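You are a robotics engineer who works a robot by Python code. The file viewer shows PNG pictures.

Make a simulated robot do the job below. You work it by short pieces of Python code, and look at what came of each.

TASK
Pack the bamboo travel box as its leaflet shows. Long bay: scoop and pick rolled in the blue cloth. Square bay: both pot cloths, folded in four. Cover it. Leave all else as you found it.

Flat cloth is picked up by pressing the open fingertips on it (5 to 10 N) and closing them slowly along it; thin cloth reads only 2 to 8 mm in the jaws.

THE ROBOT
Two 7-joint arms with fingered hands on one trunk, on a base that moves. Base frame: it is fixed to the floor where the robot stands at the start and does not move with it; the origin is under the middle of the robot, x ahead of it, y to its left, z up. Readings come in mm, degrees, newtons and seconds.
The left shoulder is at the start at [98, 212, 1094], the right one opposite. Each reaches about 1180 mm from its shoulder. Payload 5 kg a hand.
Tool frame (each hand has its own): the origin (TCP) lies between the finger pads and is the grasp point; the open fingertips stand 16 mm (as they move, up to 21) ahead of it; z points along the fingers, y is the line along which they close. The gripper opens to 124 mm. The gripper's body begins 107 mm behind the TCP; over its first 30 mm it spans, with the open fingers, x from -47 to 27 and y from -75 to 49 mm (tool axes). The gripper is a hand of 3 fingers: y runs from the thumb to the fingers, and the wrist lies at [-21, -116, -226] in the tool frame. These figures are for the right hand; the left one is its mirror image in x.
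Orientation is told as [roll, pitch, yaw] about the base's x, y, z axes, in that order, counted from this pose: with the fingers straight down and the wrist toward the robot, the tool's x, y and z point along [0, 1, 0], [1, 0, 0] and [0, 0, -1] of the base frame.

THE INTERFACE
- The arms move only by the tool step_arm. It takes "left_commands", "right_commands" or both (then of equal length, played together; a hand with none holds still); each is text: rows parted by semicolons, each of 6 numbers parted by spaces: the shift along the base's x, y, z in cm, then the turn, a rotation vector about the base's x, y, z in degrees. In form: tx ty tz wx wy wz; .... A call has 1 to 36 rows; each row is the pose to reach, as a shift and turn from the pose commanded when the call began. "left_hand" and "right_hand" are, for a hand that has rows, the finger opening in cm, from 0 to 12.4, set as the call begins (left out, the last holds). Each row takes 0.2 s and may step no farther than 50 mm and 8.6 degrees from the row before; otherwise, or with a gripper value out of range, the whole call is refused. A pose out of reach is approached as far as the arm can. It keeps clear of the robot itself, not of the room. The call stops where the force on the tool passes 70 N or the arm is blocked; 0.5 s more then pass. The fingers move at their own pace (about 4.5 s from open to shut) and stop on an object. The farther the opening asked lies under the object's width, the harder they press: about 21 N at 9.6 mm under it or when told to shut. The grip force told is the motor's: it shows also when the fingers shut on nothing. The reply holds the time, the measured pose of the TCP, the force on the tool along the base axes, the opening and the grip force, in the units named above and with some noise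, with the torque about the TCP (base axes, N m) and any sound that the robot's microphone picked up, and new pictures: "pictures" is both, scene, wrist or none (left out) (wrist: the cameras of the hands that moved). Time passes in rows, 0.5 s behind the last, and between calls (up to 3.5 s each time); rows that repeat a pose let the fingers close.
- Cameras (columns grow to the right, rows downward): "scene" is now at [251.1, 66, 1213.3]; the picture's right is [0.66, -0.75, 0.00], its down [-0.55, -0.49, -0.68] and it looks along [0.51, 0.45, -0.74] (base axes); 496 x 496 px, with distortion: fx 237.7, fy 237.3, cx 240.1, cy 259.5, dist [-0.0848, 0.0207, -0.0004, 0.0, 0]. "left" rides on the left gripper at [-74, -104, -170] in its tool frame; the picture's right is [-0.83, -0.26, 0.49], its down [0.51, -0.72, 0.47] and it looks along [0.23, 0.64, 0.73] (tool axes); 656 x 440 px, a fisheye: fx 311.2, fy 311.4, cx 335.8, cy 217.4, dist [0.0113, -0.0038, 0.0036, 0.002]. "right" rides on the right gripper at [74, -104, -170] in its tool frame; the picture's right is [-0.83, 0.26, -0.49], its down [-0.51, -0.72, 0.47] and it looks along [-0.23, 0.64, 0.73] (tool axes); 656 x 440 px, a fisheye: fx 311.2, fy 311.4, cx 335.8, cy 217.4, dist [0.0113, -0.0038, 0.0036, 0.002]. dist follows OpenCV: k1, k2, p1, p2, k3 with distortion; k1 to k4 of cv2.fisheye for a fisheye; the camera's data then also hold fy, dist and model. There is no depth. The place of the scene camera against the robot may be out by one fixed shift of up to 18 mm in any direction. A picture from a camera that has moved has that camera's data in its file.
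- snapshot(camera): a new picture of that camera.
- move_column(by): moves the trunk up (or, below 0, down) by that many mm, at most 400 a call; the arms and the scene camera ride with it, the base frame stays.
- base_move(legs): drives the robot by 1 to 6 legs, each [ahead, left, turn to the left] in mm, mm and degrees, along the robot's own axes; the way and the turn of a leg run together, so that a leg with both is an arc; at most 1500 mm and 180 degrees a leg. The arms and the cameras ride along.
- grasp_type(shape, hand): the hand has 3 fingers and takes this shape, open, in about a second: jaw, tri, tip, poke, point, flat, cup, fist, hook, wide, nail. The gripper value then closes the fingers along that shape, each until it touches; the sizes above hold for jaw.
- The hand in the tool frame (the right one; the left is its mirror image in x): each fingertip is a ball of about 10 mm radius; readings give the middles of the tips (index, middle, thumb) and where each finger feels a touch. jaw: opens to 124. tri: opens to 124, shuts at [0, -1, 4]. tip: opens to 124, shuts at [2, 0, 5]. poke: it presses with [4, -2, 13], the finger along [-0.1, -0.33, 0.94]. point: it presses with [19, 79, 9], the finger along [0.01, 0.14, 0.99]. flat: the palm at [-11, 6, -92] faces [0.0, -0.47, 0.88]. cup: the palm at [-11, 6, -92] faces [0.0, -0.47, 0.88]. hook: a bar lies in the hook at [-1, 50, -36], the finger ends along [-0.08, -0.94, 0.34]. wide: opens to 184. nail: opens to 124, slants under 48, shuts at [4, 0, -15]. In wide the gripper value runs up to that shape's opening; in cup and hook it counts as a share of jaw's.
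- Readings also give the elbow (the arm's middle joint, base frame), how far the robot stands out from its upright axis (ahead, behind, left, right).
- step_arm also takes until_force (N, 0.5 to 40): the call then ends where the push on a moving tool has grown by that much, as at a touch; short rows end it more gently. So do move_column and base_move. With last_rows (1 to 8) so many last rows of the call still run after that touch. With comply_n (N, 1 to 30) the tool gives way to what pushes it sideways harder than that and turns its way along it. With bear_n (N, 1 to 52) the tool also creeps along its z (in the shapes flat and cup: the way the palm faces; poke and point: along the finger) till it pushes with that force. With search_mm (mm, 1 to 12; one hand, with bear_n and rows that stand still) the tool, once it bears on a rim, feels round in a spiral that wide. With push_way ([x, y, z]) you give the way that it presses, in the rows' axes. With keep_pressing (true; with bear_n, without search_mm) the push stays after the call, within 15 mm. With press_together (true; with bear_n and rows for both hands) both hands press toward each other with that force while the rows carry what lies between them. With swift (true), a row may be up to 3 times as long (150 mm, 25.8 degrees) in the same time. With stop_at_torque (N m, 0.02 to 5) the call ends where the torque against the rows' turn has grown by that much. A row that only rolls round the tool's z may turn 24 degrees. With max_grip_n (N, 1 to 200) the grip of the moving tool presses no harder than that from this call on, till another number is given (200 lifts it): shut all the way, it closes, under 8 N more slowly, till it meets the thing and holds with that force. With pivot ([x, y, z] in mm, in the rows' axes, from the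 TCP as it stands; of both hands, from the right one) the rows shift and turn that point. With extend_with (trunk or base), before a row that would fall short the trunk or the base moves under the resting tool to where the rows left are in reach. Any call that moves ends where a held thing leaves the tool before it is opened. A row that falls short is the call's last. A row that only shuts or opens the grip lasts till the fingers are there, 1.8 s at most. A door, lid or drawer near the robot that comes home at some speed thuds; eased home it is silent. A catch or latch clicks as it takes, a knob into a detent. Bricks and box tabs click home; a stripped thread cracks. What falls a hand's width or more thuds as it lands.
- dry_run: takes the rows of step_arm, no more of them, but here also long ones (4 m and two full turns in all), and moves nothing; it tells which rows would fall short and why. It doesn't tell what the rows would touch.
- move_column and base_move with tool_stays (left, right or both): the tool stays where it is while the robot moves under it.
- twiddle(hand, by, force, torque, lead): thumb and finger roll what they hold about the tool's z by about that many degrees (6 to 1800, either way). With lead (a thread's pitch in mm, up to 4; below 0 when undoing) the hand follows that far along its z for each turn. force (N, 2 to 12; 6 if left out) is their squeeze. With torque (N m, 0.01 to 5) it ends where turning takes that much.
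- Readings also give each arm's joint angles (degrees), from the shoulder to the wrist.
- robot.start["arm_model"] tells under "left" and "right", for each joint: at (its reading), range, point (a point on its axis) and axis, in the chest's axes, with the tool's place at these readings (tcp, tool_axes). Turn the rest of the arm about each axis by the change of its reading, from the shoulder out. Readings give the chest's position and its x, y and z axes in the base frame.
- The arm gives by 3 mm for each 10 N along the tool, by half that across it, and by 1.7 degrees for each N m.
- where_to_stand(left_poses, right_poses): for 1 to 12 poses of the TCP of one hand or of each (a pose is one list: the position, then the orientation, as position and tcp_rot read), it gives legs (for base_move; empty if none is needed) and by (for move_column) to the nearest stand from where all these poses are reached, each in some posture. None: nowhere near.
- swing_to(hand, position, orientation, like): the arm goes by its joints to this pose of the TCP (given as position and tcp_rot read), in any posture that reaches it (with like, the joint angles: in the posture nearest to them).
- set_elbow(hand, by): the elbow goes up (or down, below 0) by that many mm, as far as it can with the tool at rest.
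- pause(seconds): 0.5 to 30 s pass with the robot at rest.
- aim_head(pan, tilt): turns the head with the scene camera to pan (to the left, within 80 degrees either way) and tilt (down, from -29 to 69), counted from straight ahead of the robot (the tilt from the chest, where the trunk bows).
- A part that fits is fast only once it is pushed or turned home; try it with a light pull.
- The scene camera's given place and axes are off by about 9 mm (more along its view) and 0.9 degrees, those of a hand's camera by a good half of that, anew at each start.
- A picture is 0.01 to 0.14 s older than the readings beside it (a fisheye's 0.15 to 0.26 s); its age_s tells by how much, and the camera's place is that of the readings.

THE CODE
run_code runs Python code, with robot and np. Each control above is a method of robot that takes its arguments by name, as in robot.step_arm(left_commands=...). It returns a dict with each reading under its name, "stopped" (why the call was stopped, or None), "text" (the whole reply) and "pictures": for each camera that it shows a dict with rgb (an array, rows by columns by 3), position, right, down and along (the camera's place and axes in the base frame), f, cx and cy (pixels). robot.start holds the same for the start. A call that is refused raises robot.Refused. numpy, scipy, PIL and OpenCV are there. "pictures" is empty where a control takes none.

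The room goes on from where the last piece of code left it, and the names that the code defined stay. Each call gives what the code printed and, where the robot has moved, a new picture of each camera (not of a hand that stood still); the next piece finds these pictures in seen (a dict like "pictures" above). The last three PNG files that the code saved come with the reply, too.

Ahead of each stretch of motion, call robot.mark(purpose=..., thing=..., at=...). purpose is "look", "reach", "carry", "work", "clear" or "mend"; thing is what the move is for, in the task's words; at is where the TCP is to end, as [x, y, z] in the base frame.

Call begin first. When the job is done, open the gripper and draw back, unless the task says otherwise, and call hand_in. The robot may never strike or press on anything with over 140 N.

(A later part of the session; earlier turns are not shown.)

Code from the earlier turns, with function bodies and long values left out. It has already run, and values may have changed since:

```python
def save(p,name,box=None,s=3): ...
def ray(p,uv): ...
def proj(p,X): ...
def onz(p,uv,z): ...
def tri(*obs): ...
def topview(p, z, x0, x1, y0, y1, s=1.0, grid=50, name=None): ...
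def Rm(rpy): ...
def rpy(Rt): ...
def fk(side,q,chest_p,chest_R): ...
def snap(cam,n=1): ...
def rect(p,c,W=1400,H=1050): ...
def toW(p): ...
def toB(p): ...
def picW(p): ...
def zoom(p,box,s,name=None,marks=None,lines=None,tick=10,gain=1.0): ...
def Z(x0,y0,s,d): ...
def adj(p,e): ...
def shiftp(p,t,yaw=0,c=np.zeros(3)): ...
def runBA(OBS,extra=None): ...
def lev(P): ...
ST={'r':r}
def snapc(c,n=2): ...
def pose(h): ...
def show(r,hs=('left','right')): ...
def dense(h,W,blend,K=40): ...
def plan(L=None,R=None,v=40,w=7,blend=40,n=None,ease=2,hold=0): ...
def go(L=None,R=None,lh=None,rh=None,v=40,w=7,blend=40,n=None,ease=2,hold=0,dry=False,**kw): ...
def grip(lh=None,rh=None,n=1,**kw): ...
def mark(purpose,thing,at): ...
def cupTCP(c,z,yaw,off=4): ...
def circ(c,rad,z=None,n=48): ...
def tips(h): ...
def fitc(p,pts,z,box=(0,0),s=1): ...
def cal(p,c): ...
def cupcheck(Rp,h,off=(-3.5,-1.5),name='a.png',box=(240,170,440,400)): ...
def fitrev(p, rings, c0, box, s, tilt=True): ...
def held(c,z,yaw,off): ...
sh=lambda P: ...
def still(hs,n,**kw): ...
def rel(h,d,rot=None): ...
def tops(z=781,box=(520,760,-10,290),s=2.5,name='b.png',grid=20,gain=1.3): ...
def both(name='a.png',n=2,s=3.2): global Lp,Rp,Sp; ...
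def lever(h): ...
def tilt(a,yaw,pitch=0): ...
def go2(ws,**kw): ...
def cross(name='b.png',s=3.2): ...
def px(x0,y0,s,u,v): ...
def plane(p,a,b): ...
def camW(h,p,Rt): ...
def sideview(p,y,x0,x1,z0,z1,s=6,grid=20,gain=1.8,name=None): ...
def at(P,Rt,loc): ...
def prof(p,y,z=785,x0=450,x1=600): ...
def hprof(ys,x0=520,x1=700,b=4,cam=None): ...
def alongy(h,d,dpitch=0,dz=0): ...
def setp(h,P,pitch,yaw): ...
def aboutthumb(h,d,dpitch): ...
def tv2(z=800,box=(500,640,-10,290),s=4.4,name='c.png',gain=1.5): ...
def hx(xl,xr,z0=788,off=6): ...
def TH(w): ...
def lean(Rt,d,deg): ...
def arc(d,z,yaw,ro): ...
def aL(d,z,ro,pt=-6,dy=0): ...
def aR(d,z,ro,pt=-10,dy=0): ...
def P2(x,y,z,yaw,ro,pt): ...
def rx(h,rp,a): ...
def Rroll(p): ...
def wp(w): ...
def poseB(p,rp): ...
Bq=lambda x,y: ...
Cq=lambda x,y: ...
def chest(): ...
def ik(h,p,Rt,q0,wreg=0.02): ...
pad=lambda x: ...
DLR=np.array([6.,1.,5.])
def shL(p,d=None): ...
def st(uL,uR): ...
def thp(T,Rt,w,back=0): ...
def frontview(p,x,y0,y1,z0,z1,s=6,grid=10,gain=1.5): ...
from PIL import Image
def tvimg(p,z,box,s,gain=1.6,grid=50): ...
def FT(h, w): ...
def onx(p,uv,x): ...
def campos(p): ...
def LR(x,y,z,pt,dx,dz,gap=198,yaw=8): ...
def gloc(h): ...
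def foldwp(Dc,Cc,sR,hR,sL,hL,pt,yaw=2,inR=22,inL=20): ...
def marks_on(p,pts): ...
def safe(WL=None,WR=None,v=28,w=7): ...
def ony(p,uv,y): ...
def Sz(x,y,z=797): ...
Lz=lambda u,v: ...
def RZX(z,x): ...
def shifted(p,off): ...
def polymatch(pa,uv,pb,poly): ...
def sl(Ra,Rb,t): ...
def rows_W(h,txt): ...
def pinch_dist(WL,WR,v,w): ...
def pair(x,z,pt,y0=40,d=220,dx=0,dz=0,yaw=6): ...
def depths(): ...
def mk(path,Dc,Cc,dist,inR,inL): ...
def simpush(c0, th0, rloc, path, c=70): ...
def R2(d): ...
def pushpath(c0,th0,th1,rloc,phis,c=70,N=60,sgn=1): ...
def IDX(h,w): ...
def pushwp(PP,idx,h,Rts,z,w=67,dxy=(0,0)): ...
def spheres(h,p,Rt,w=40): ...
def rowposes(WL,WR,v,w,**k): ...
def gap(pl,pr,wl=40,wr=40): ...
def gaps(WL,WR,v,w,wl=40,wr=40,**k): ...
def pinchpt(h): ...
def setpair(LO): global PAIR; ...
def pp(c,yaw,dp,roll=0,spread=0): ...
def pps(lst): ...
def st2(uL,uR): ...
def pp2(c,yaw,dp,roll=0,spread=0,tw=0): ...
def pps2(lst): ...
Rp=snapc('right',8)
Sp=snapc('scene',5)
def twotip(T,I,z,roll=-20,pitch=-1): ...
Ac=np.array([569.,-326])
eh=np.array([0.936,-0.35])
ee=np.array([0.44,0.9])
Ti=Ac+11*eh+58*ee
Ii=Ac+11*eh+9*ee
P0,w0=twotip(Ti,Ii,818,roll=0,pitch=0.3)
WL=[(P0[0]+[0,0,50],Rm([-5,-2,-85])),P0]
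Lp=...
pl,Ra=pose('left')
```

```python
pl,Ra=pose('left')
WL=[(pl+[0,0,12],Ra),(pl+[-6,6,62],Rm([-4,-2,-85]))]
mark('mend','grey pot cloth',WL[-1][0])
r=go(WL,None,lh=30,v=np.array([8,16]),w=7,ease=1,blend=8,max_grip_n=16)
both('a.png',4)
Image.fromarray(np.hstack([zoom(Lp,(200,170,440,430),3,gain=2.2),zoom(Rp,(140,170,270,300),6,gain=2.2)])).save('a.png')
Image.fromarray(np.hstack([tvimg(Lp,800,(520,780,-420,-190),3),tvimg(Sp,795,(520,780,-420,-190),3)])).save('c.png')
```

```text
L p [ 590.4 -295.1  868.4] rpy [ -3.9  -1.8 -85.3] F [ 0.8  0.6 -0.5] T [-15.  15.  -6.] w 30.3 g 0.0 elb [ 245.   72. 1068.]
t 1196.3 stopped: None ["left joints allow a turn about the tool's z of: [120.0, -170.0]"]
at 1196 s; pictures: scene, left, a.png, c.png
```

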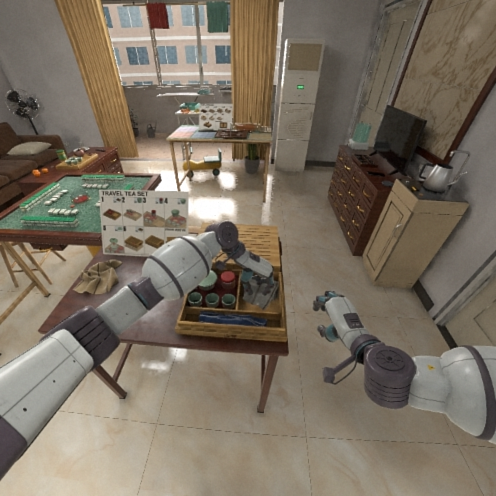

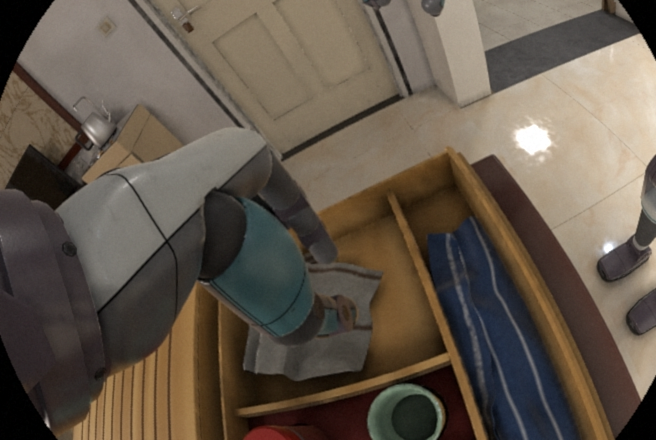

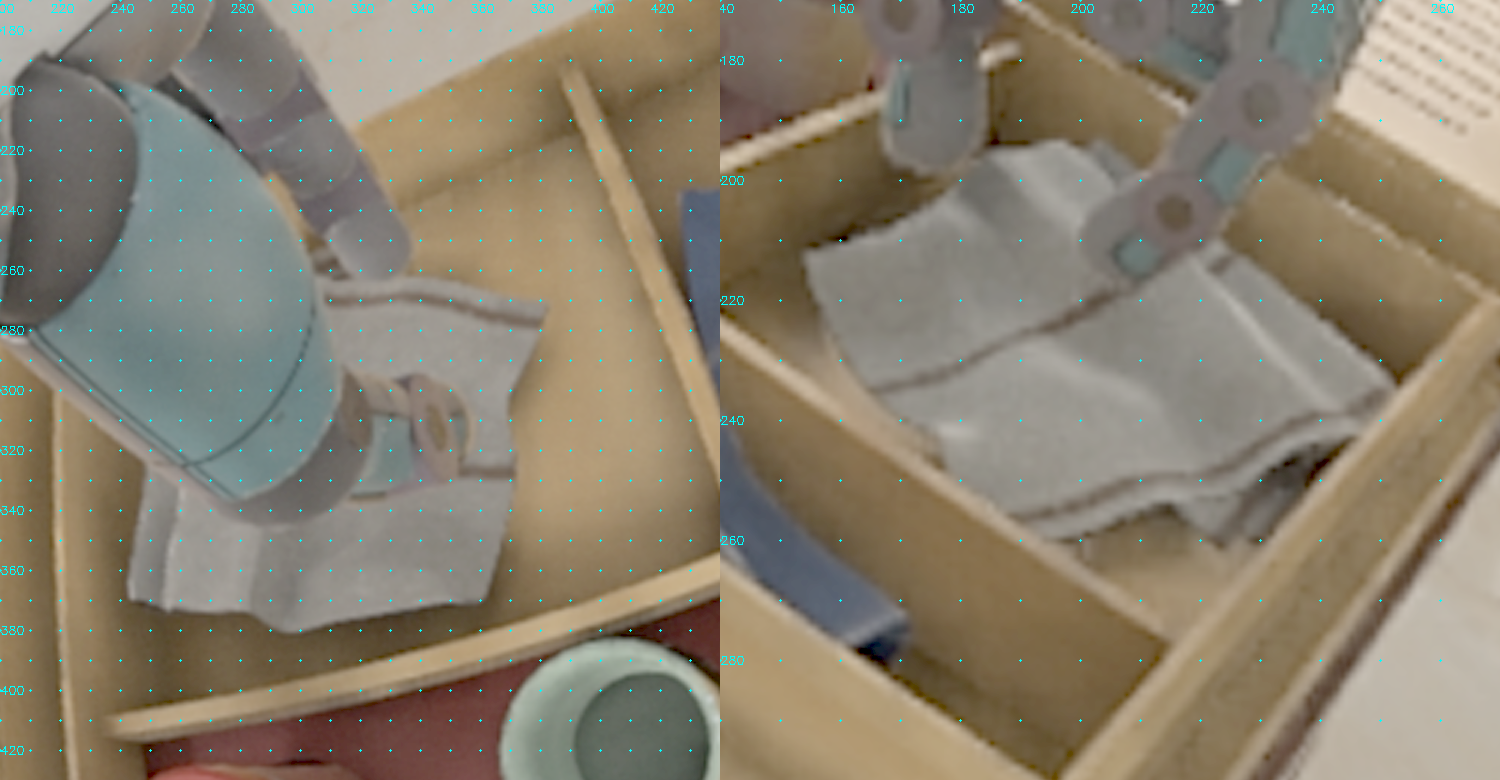

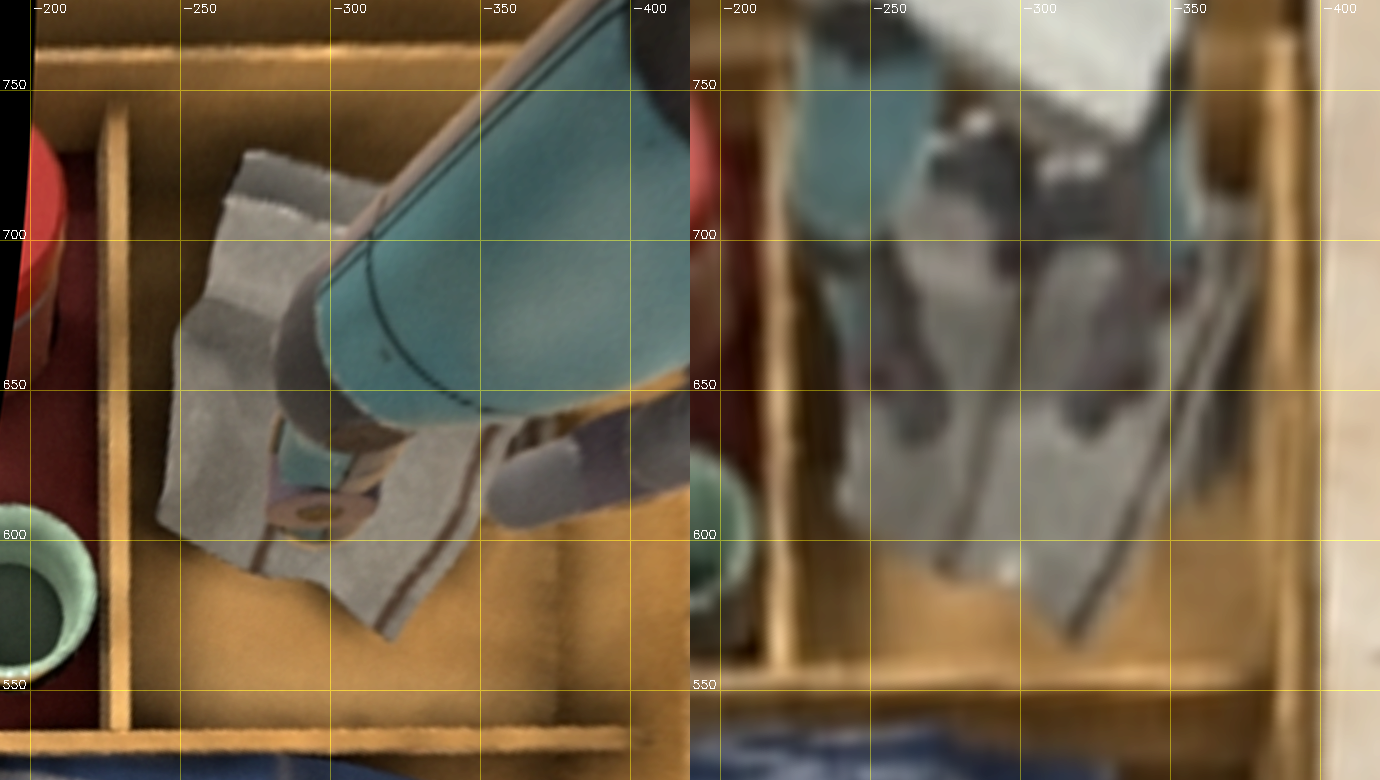

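```python
P0,w0=twotip((611,-257),(580,-319),815,roll=0,pitch=0.8)
print(w0,rpy(P0[1]))
WL=[(P0[0]+[0,0,22],Rm([-1,0,-108])),P0]
mark('mend','grey pot cloth',P0[0]-[0,0,11])
r=go(WL,None,lh=w0+1,v=12,w=7,blend=12,ease=1)
pl,Ra=pose('left')
r=go([(pl+[0,0,-15],Ra)],None,v=4,ease=1,until_force=5)
r=still(['left'],2,bear_n=9,push_way=[0,0,-1])
r=still(['left'],12,lh=0,bear_n=9,push_way=[0,0,-1],max_grip_n=7)
print(tips('left'))
both('a.png',3)
Image.fromarray(np.hstack([zoom(Lp,(260,200,440,380),4.2,gain=2.2),zoom(Rp,(140,170,260,290),4.2*180/120,gain=2.2)])).save('a.png')
```

```text
48.31810730249349 [   0.     0.8 -116.6]
L p [ 595.1 -288.7  819.2] rpy [   0.1    0.4 -116.4] F [ 0.8  0.5 -0.5] T [-11.  16.  -1.] w 48.3 g 0.1 elb [ 279.   17. 1089.]
t 1198.4 stopped: None ["left joints allow a turn about the tool's z of: [90.0, -220.0]"]
L p [ 595.4 -288.8  810.2] rpy [   0.1    0.5 -116.4] F [0.3 0.5 1.3] T [-8.  7.  1.] w 48.8 g 0.0 elb [ 280.   16. 1090.]
t 1200.0 stopped: stopped in row 5 (left hand): the force on the tool changed by as much as was asked; the commanded pose now lies on the row's line, as far along as the tool got ["left joints allow a turn about the tool's z of: [90.0, -230.0]", "stopped in row 5 (left hand): the force on the tool changed by as much as was asked; the commanded pose now lies on the row's line, as far along as the tool got"]
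L p [ 595.4 -289.2  810. ] rpy [   0.2    0.8 -116.4] F [ 0.2  1.2 10.4] T [11. -4.  1.] w 48.0 g 0.0 elb [ 280.   15. 1090.]
t 1200.7 stopped: None ['left_touch: [[-3.7, 38.3, 16.7], -, -]', "left joints allow a turn about the tool's z of: [90.0, -230.0]"]
L p [ 595.6 -289.   809.6] rpy [   0.     0.6 -116.3] F [0.4 1.8 8.7] T [-2.  9.  2.] w 0.0 g 6.6 elb [ 280.   14. 1090.]
t 1205.6 stopped: None ["left joints allow a turn about the tool's z of: [90.0, -230.0]"]
[[ 590.4 -289.2  804.4]
 [ 607.9 -292.6  880.4]
 [ 601.8 -279.1  805.6]]
at 1206 s; pictures: scene, left, a.png
```

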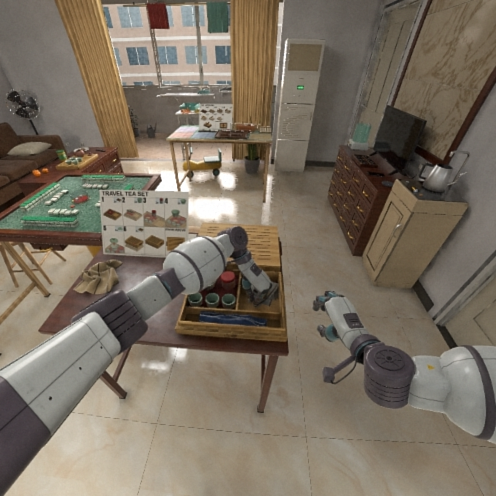

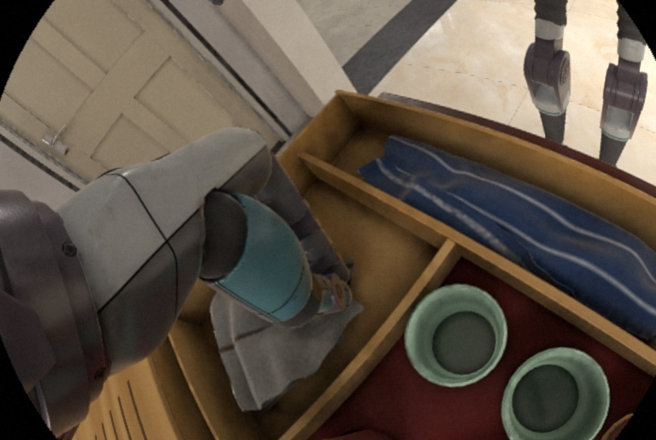

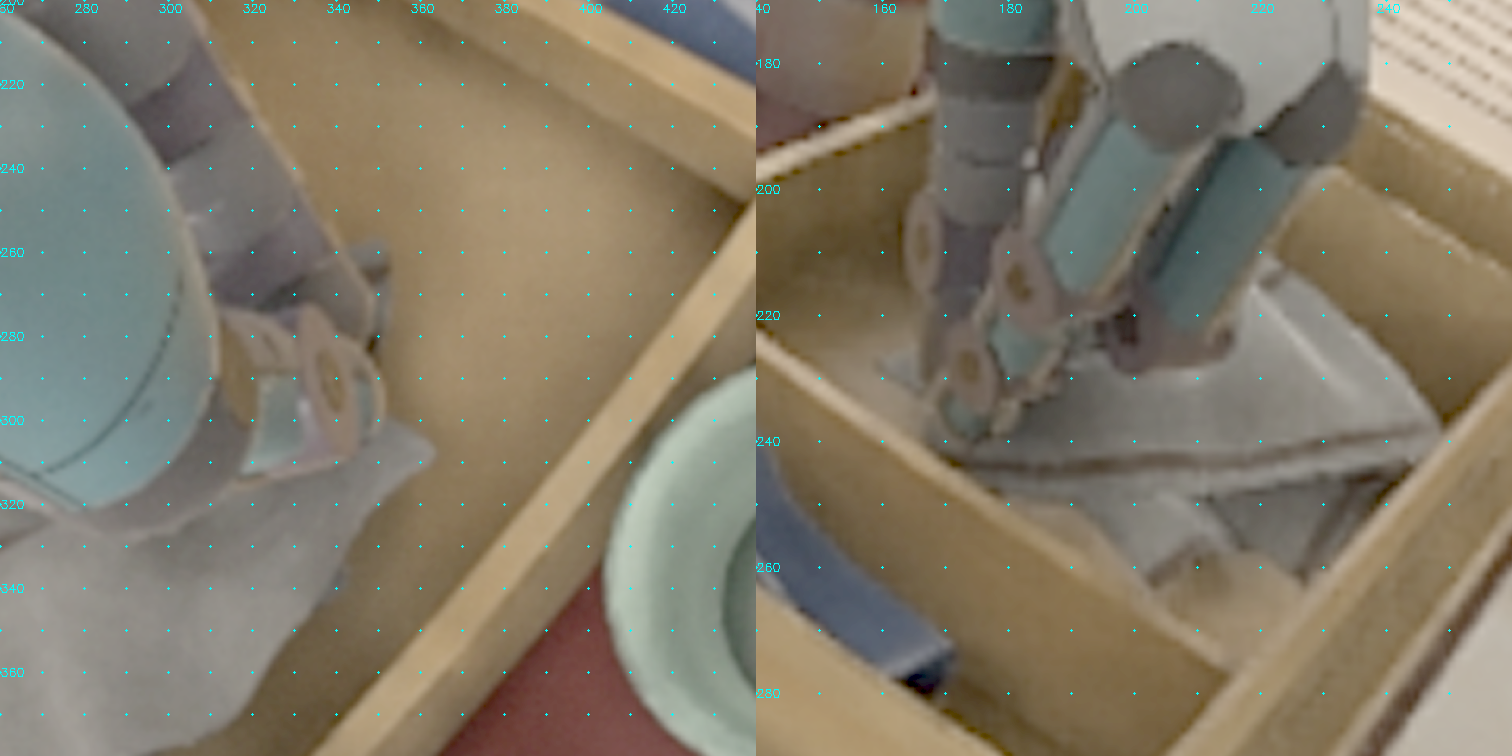

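```python
pl,Ra=pose('left')
r=go([(pl+[2,0,40],Ra)],None,lh=0,v=8,ease=1,max_grip_n=10)
both('a.png',3)
Image.fromarray(np.hstack([zoom(Lp,(240,200,440,400),3.8,gain=2.2),zoom(Rp,(140,160,270,290),3.8*200/130,gain=2.2)])).save('a.png')
print(ST['r']['left_fingertips'])
```

```text
L p [ 597.4 -287.8  844.1] rpy [  -0.2    0.5 -116.4] F [ 0.8  0.4 -0.5] T [-11.  15.  -1.] w 0.0 g 2.9 elb [ 283.   24. 1098.]
t 1208.3 stopped: None ["left joints allow a turn about the tool's z of: [100.0, -220.0]"]
[[-4.5, 6.4, 4.7], [13.9, -3.1, -64.3], [1.3, -11.3, 2.1]]
at 1208 s; pictures: scene, left, a.png
```

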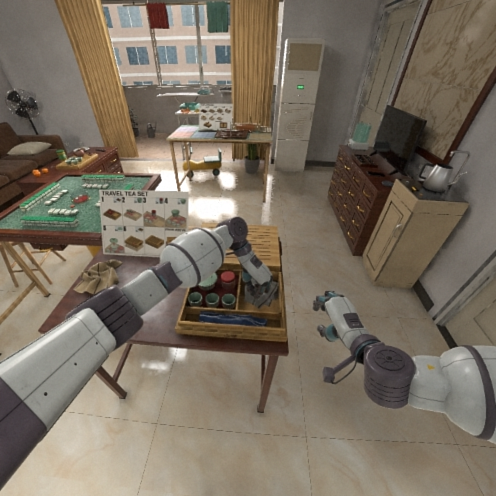

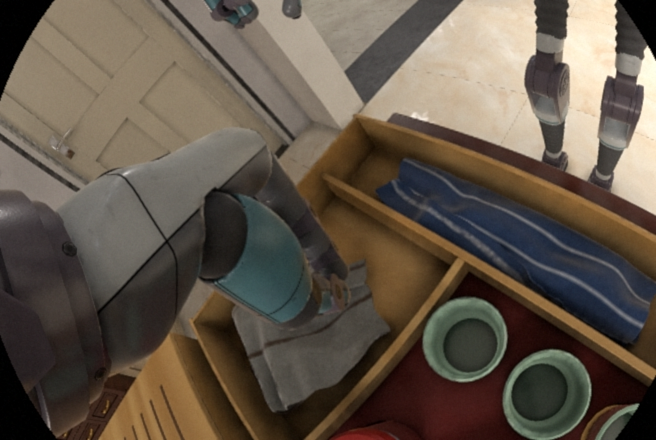

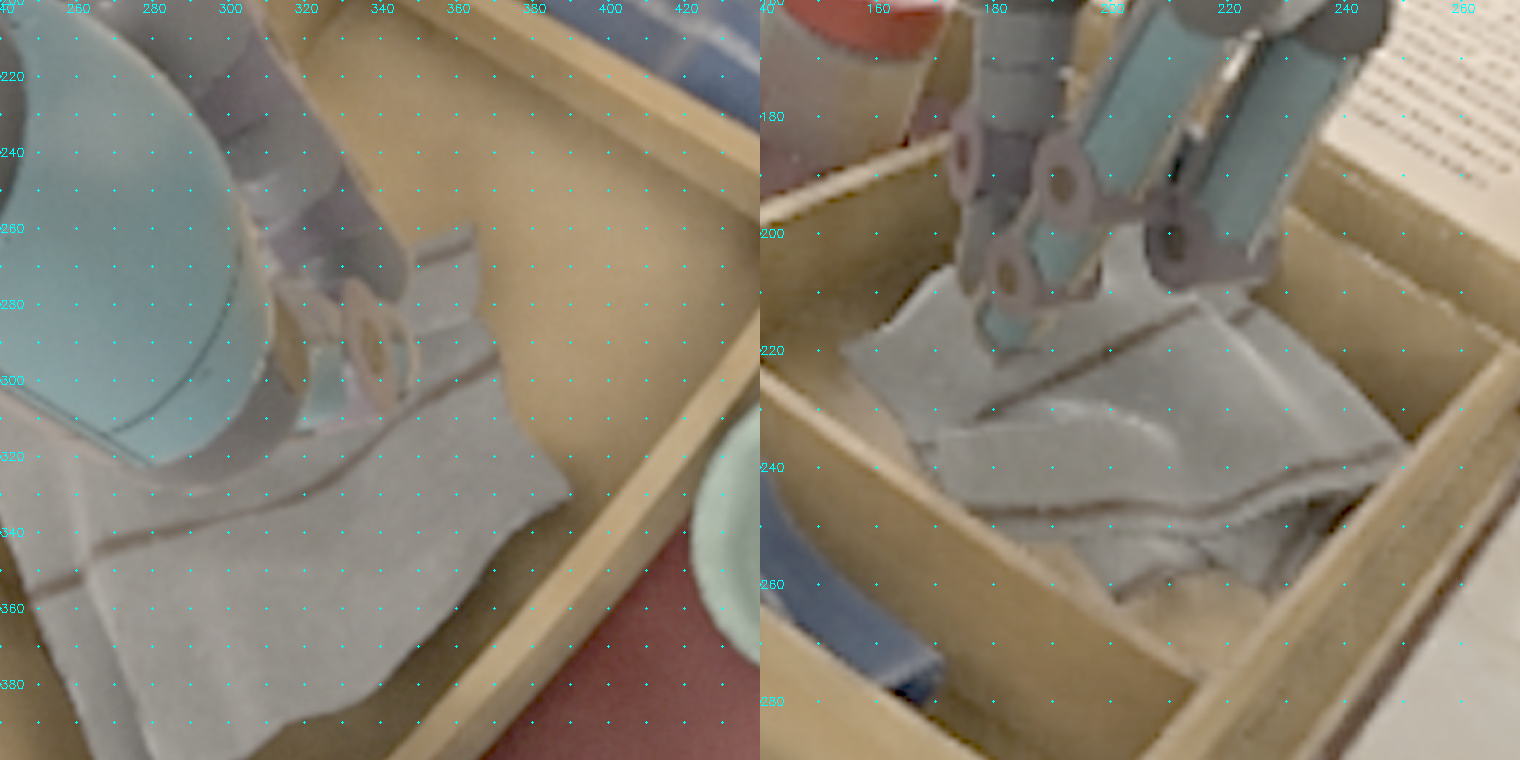

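```python
both('a.png',3)
print(pose('left')[0], rpy(pose('left')[1]))
print(pose('right')[0], rpy(pose('right')[1]))
import inspect
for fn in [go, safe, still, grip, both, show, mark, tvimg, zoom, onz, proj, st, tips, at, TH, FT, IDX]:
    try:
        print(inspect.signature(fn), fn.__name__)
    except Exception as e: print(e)
```

```text
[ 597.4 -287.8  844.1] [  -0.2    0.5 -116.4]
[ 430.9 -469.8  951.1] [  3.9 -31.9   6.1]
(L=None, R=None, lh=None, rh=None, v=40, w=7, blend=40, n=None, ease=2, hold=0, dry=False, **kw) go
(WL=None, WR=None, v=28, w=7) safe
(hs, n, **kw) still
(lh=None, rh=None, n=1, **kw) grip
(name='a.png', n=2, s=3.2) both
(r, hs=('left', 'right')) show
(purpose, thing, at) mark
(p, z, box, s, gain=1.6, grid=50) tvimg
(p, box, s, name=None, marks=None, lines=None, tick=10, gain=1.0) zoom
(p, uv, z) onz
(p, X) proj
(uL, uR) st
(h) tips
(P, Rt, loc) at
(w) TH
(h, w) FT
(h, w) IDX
at 1208 s; pictures: a.png
```

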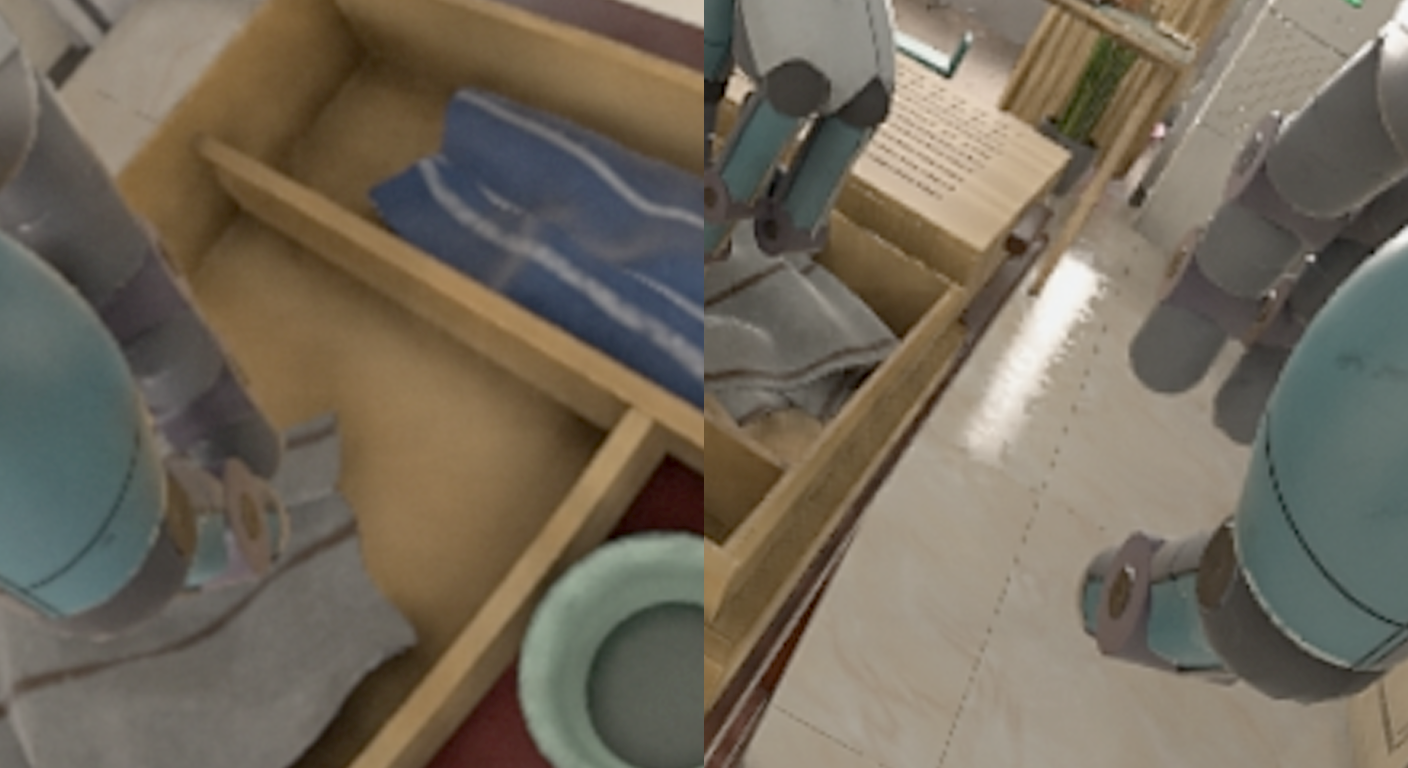

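```python
from PIL import Image
Image.fromarray(Sp['rgb']).resize((992,992),Image.BICUBIC).save('s.png')
Image.fromarray(Rp['rgb']).resize((1312,880),Image.BICUBIC).save('r.png')
Image.fromarray(Lp['rgb']).resize((1312,880),Image.BICUBIC).save('l.png')
```

```text
at 1208 s; pictures: s.png, r.png, l.png
```

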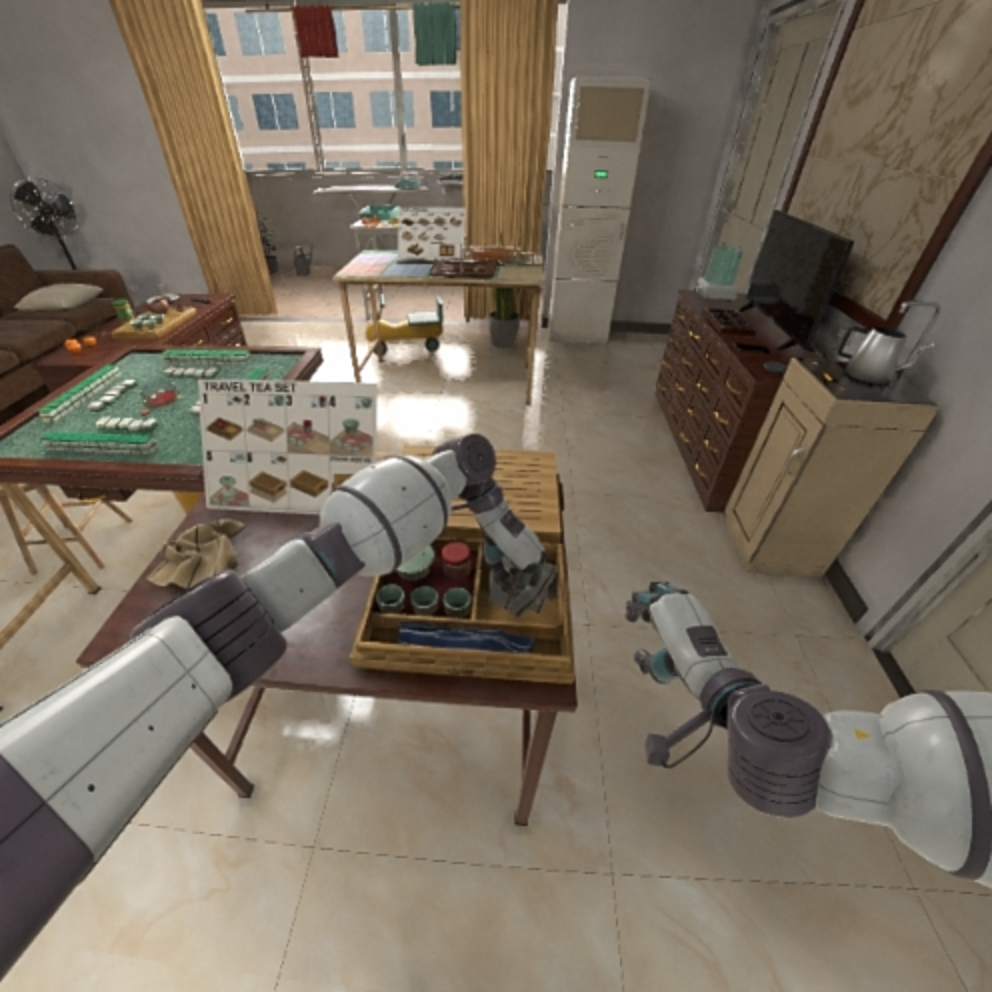

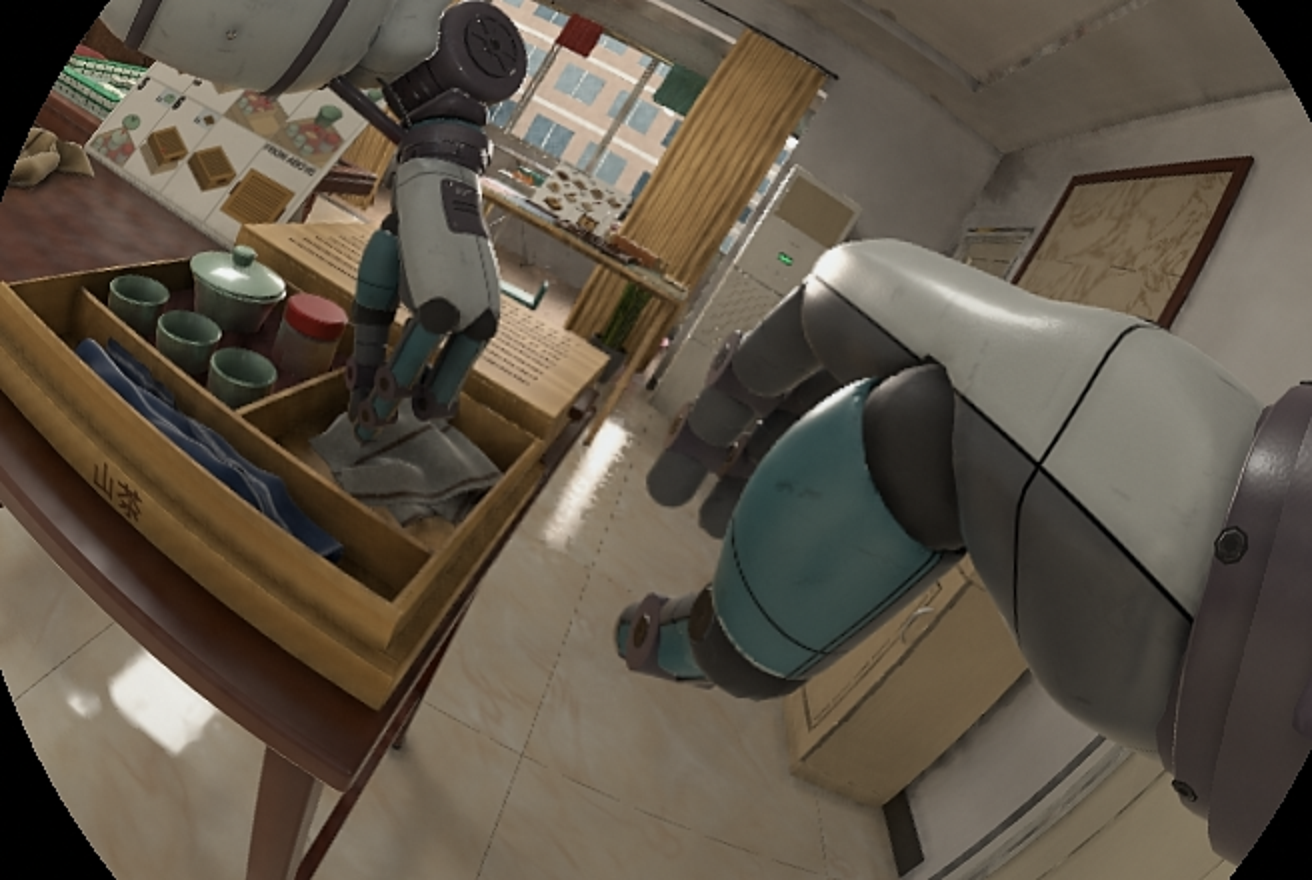

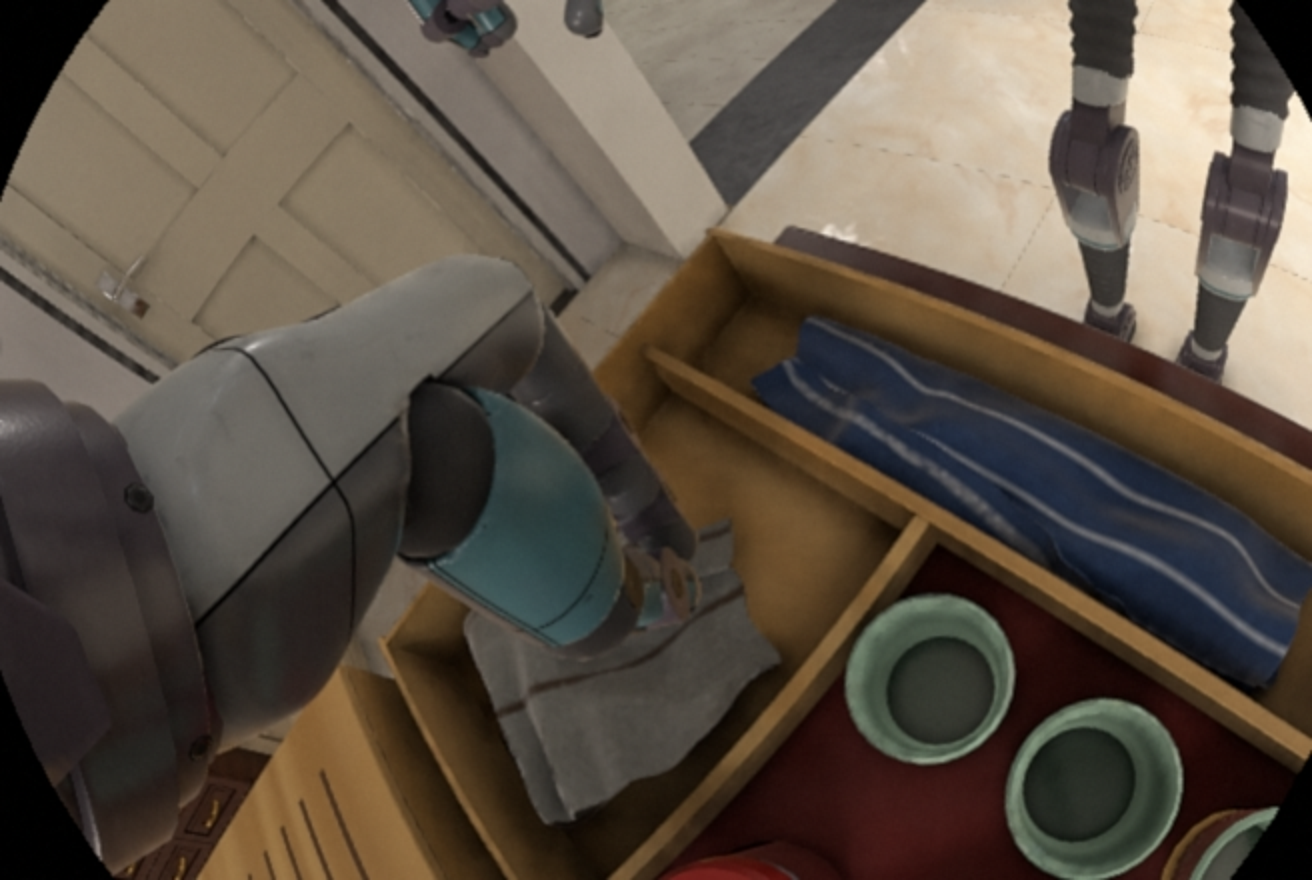

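```python
Lp=snapc('left',6); Rp=snapc('right',6); Sp=snapc('scene',6)
a=zoom(Rp,(140,180,270,280),8,gain=1.6,tick=10)
Image.fromarray(a).save('r.png')
a=zoom(Lp,(220,240,410,430),5,gain=1.6,tick=10)
Image.fromarray(a).save('l.png')
a=zoom(Sp,(230,260,295,320),14,gain=1.6,tick=10)
Image.fromarray(a).save('s.png')
print(tips('left'))
```

```text
[[ 590.5 -291.5  839.4]
 [ 611.1 -291.8  908.4]
 [ 603.6 -278.3  842.1]]
at 1208 s; pictures: r.png, l.png, s.png
```

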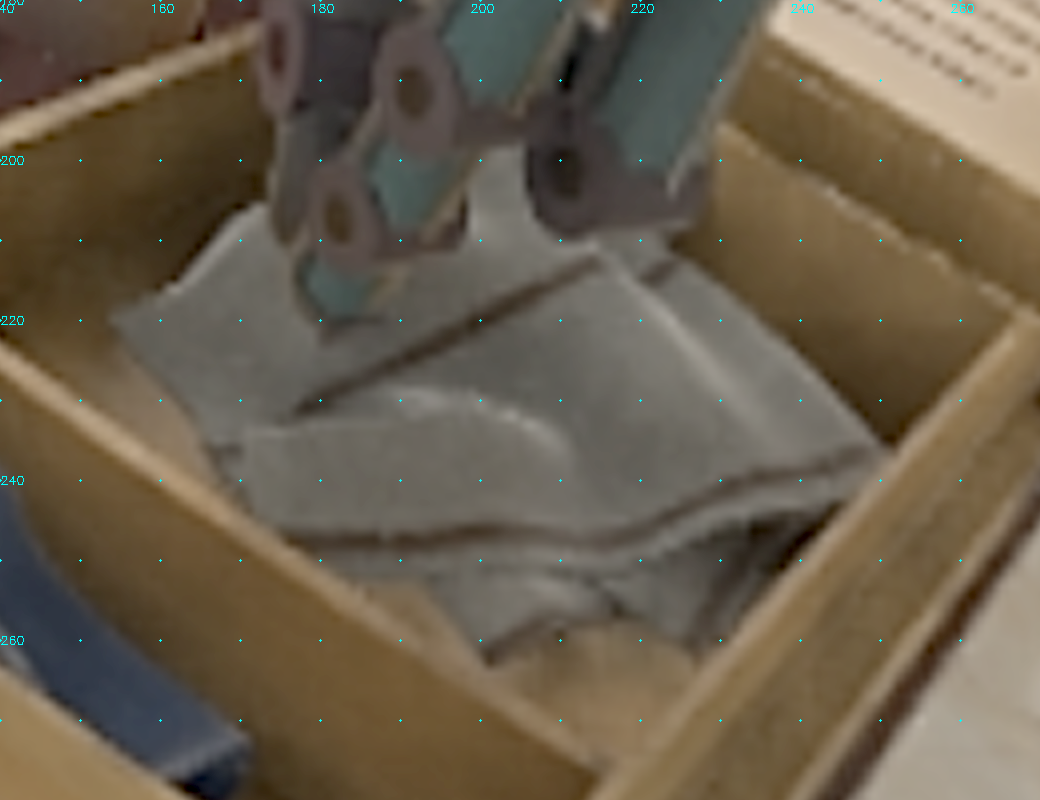

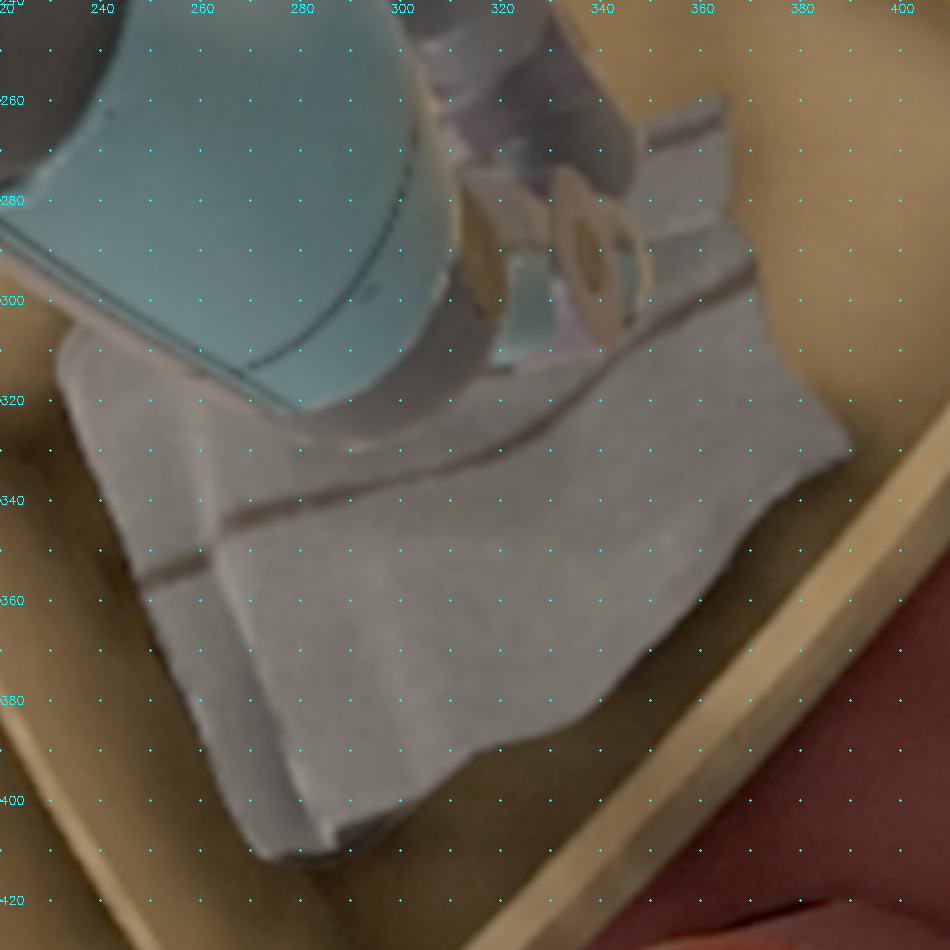

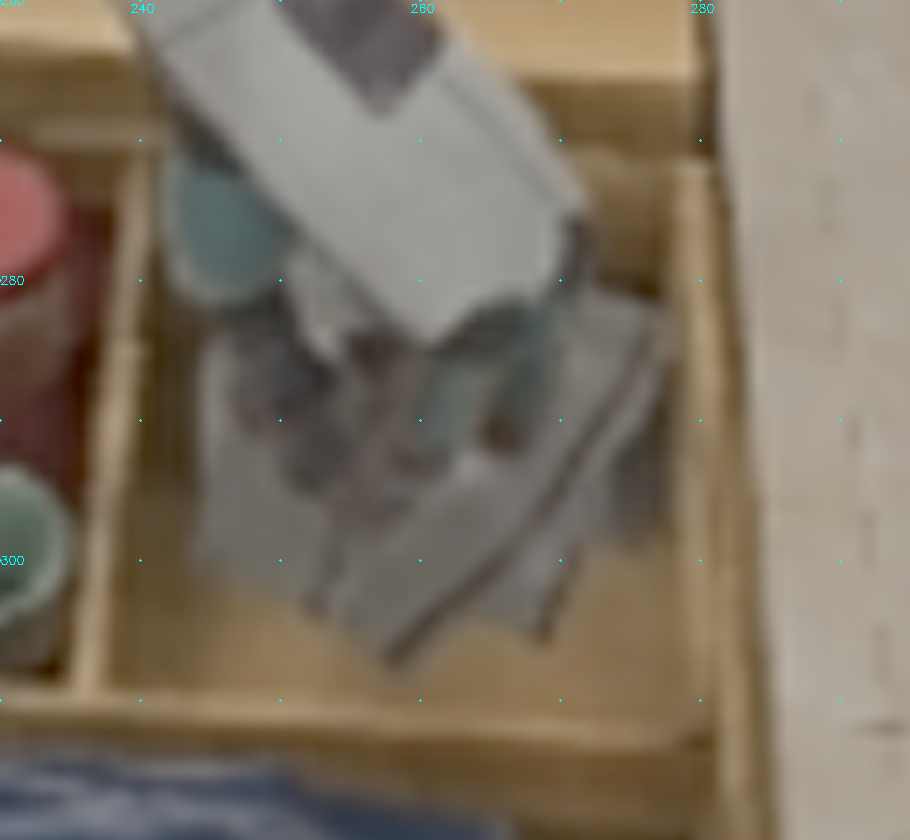

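```python
for a,b in [((364,284),(171,234)),((390,330),(154,220)),((371,294),(168,236)),((263,346),(214,212.5))]:
    print(st(a,b), onz(Lp,a,808))
for uv in [(171,234),(183,231),(195,229),(203,231),(211,238)]:
    print(uv,[onz(Rp,uv,z).round(0) for z in (800,810,820)])
```

```text
(array([ 580.1, -283.4,  802.2]), array([1.4, 1.4])) [ 586.9 -283.2  808. ]
(array([ 594. , -244.6,  795.8]), array([2., 2.])) [ 600.5 -242.5  808. ]
(array([ 583.3, -278.1,  793.7]), array([0.9, 0.9])) [ 589.4 -272.9  808. ]
(array([ 667.9, -303.8,  822.5]), array([3.7, 3.7])) [ 687.2 -321.6  808. ]
(171, 234) [array([ 582., -282.,  800.]), array([ 567., -288.,  810.]), array([ 553., -294.,  820.])]
(183, 231) [array([ 604., -288.,  800.]), array([ 589., -294.,  810.]), array([ 574., -300.,  820.])]
(195, 229) [array([ 627., -296.,  800.]), array([ 611., -302.,  810.]), array([ 595., -307.,  820.])]
(203, 231) [array([ 634., -307.,  800.]), array([ 618., -312.,  810.]), array([ 602., -317.,  820.])]
(211, 238) [array([ 630., -324.,  800.]), array([ 614., -328.,  810.]), array([ 598., -333.,  820.])]
at 1208 s; pictures: none, as the robot has not moved
```

```python
for uv in [(175,249),(185,250.5),(200,251),(218,252),(235,246),(251,239),(200,263),(227,262),(216,256)]:
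    print(uv,[onz(Rp,uv,z).round(0) for z in (792,800,808)])
print(onz(Lp,(365,259),803), st((365,259),(172,248)))
a=tvimg(Rp,800,(530,740,-400,-210),4.5,gain=1.5,grid=20)
b=tvimg(shL(Lp),800,(530,740,-400,-210),4.5,gain=1.5,grid=20)
Image.fromarray(np.hstack([a,b])).save('a.png'); print(DLR)
```

```text
(175, 249) [array([ 569., -300.,  792.]), array([ 559., -304.,  800.]), array([ 548., -308.,  808.])]
(185, 250.5) [array([ 579., -311.,  792.]), array([ 568., -314.,  800.]), array([ 557., -318.,  808.])]
(200, 251) [array([ 598., -325.,  792.]), array([ 586., -329.,  800.]), array([ 575., -332.,  808.])]
(218, 252) [array([ 620., -345.,  792.]), array([ 608., -347.,  800.]), array([ 596., -350.,  808.])]
(235, 246) [array([ 661., -357.,  792.]), array([ 647., -359.,  800.]), array([ 634., -361.,  808.])]
(251, 239) [array([ 709., -368.,  792.]), array([ 694., -370.,  800.]), array([ 679., -372.,  808.])]
(200, 263) [array([ 574., -339.,  792.]), array([ 563., -341.,  800.]), array([ 553., -344.,  808.])]
(227, 262) [array([ 611., -365.,  792.]), array([ 599., -367.,  800.]), array([ 587., -369.,  808.])]
(216, 256) [array([ 609., -347.,  792.]), array([ 597., -350.,  800.]), array([ 585., -352.,  808.])]
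[ 570.8 -300.2  803. ] (array([ 563.3, -299.6,  797. ]), array([2.4, 2.4]))
[6. 1. 5.]
at 1208 s; pictures: a.png
```

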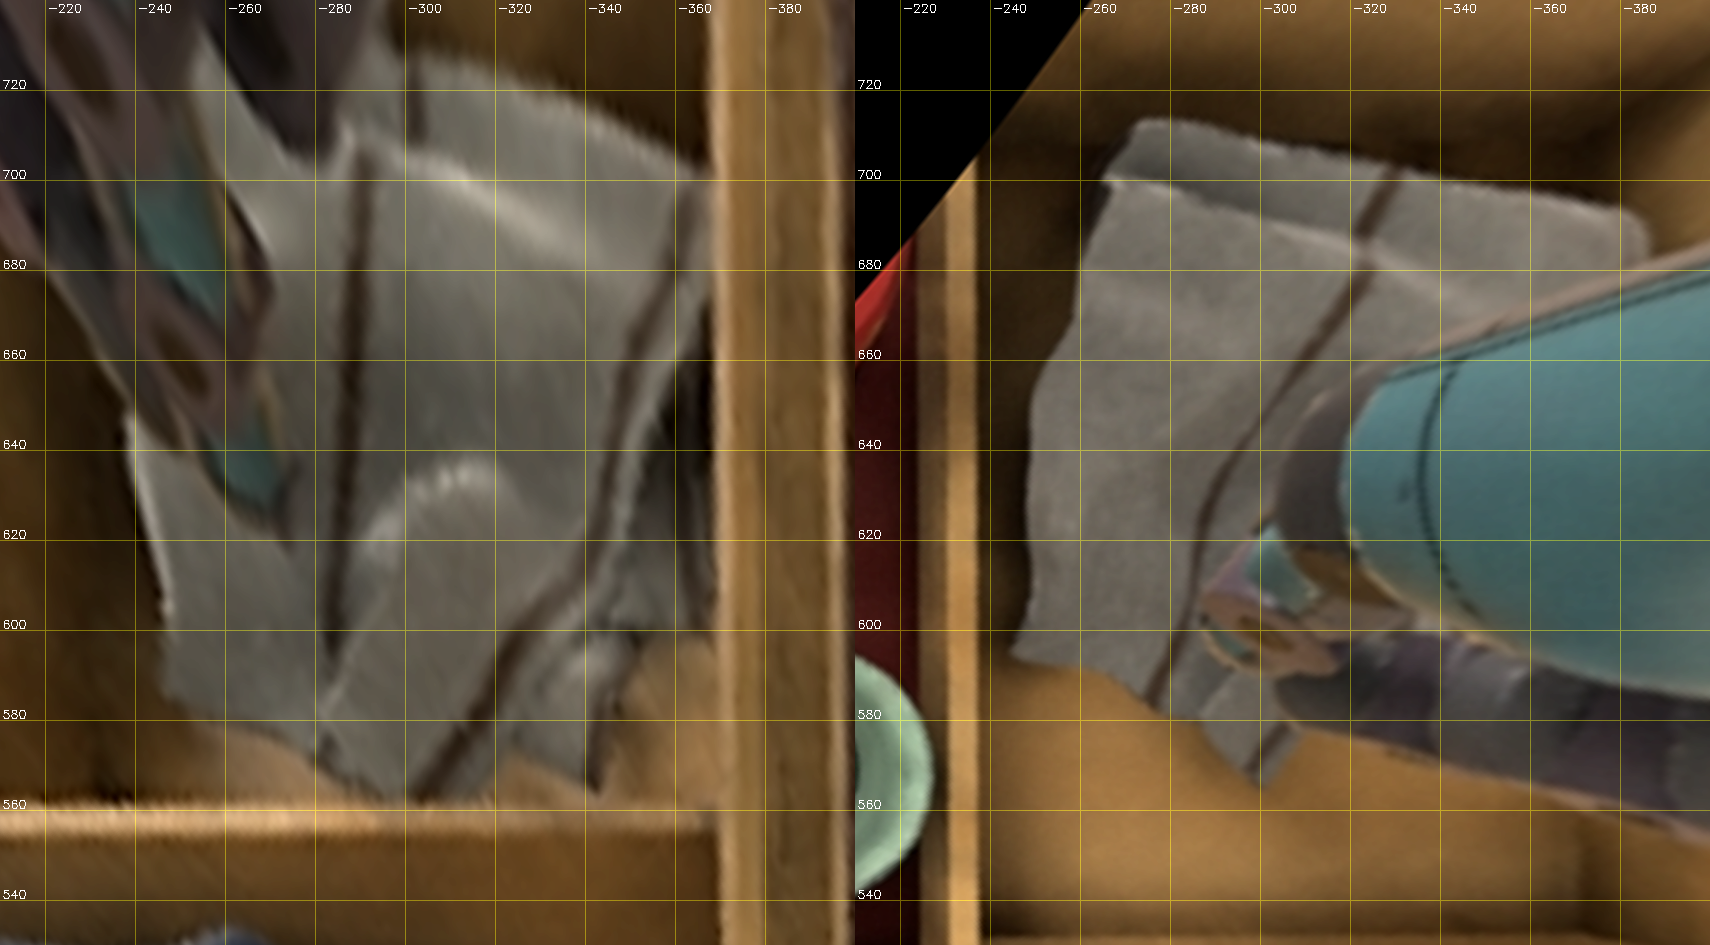

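```python
mark('mend','grey pot cloth',(618,-301,812))
WL=[[612,-300,874,0,0,-122]]
if safe(WL,None):
    go(WL,None,v=30)
    r=robot.grasp_type(shape='jaw',hand='left'); show(r,['left'])
    go([[618,-301,868,0,0,-123]],None,lh=42,n=3,hold=8,max_grip_n=16)
    print(tips('left'))
    both('a.png',3)
```

```text
L p [ 611.8 -300.5  874.3] rpy [   0.1    0.1 -122.1] F [ 0.8  0.6 -0.4] T [-13.  15.   0.] w 0.0 g 2.9 elb [ 304.   -0. 1121.]
t 1209.7 stopped: None ["left joints allow a turn about the tool's z of: [90.0, -220.0]"]
L p [ 611.3 -300.2  873.6] rpy [   0.1    0.2 -122.1] F [ 0.7  0.6 -0.5] T [-12.  15.   1.] w 111.8 g 0.1 elb [ 303.    0. 1120.]
t 1210.6 stopped: None []
L p [ 618.  -300.8  867.8] rpy [   0.1    0.1 -122.8] F [ 0.8  0.5 -0.2] T [-10.  13.   1.] w 43.0 g 0.1 elb [ 307.   -9. 1124.]
t 1213.2 stopped: None ["left joints allow a turn about the tool's z of: [80.0, -220.0]"]
[[ 594.1 -322.8  862.6]
 [ 613.8 -335.6  863.5]
 [ 635.5 -274.1  865.3]]
at 1213 s; pictures: scene, left, a.png
```

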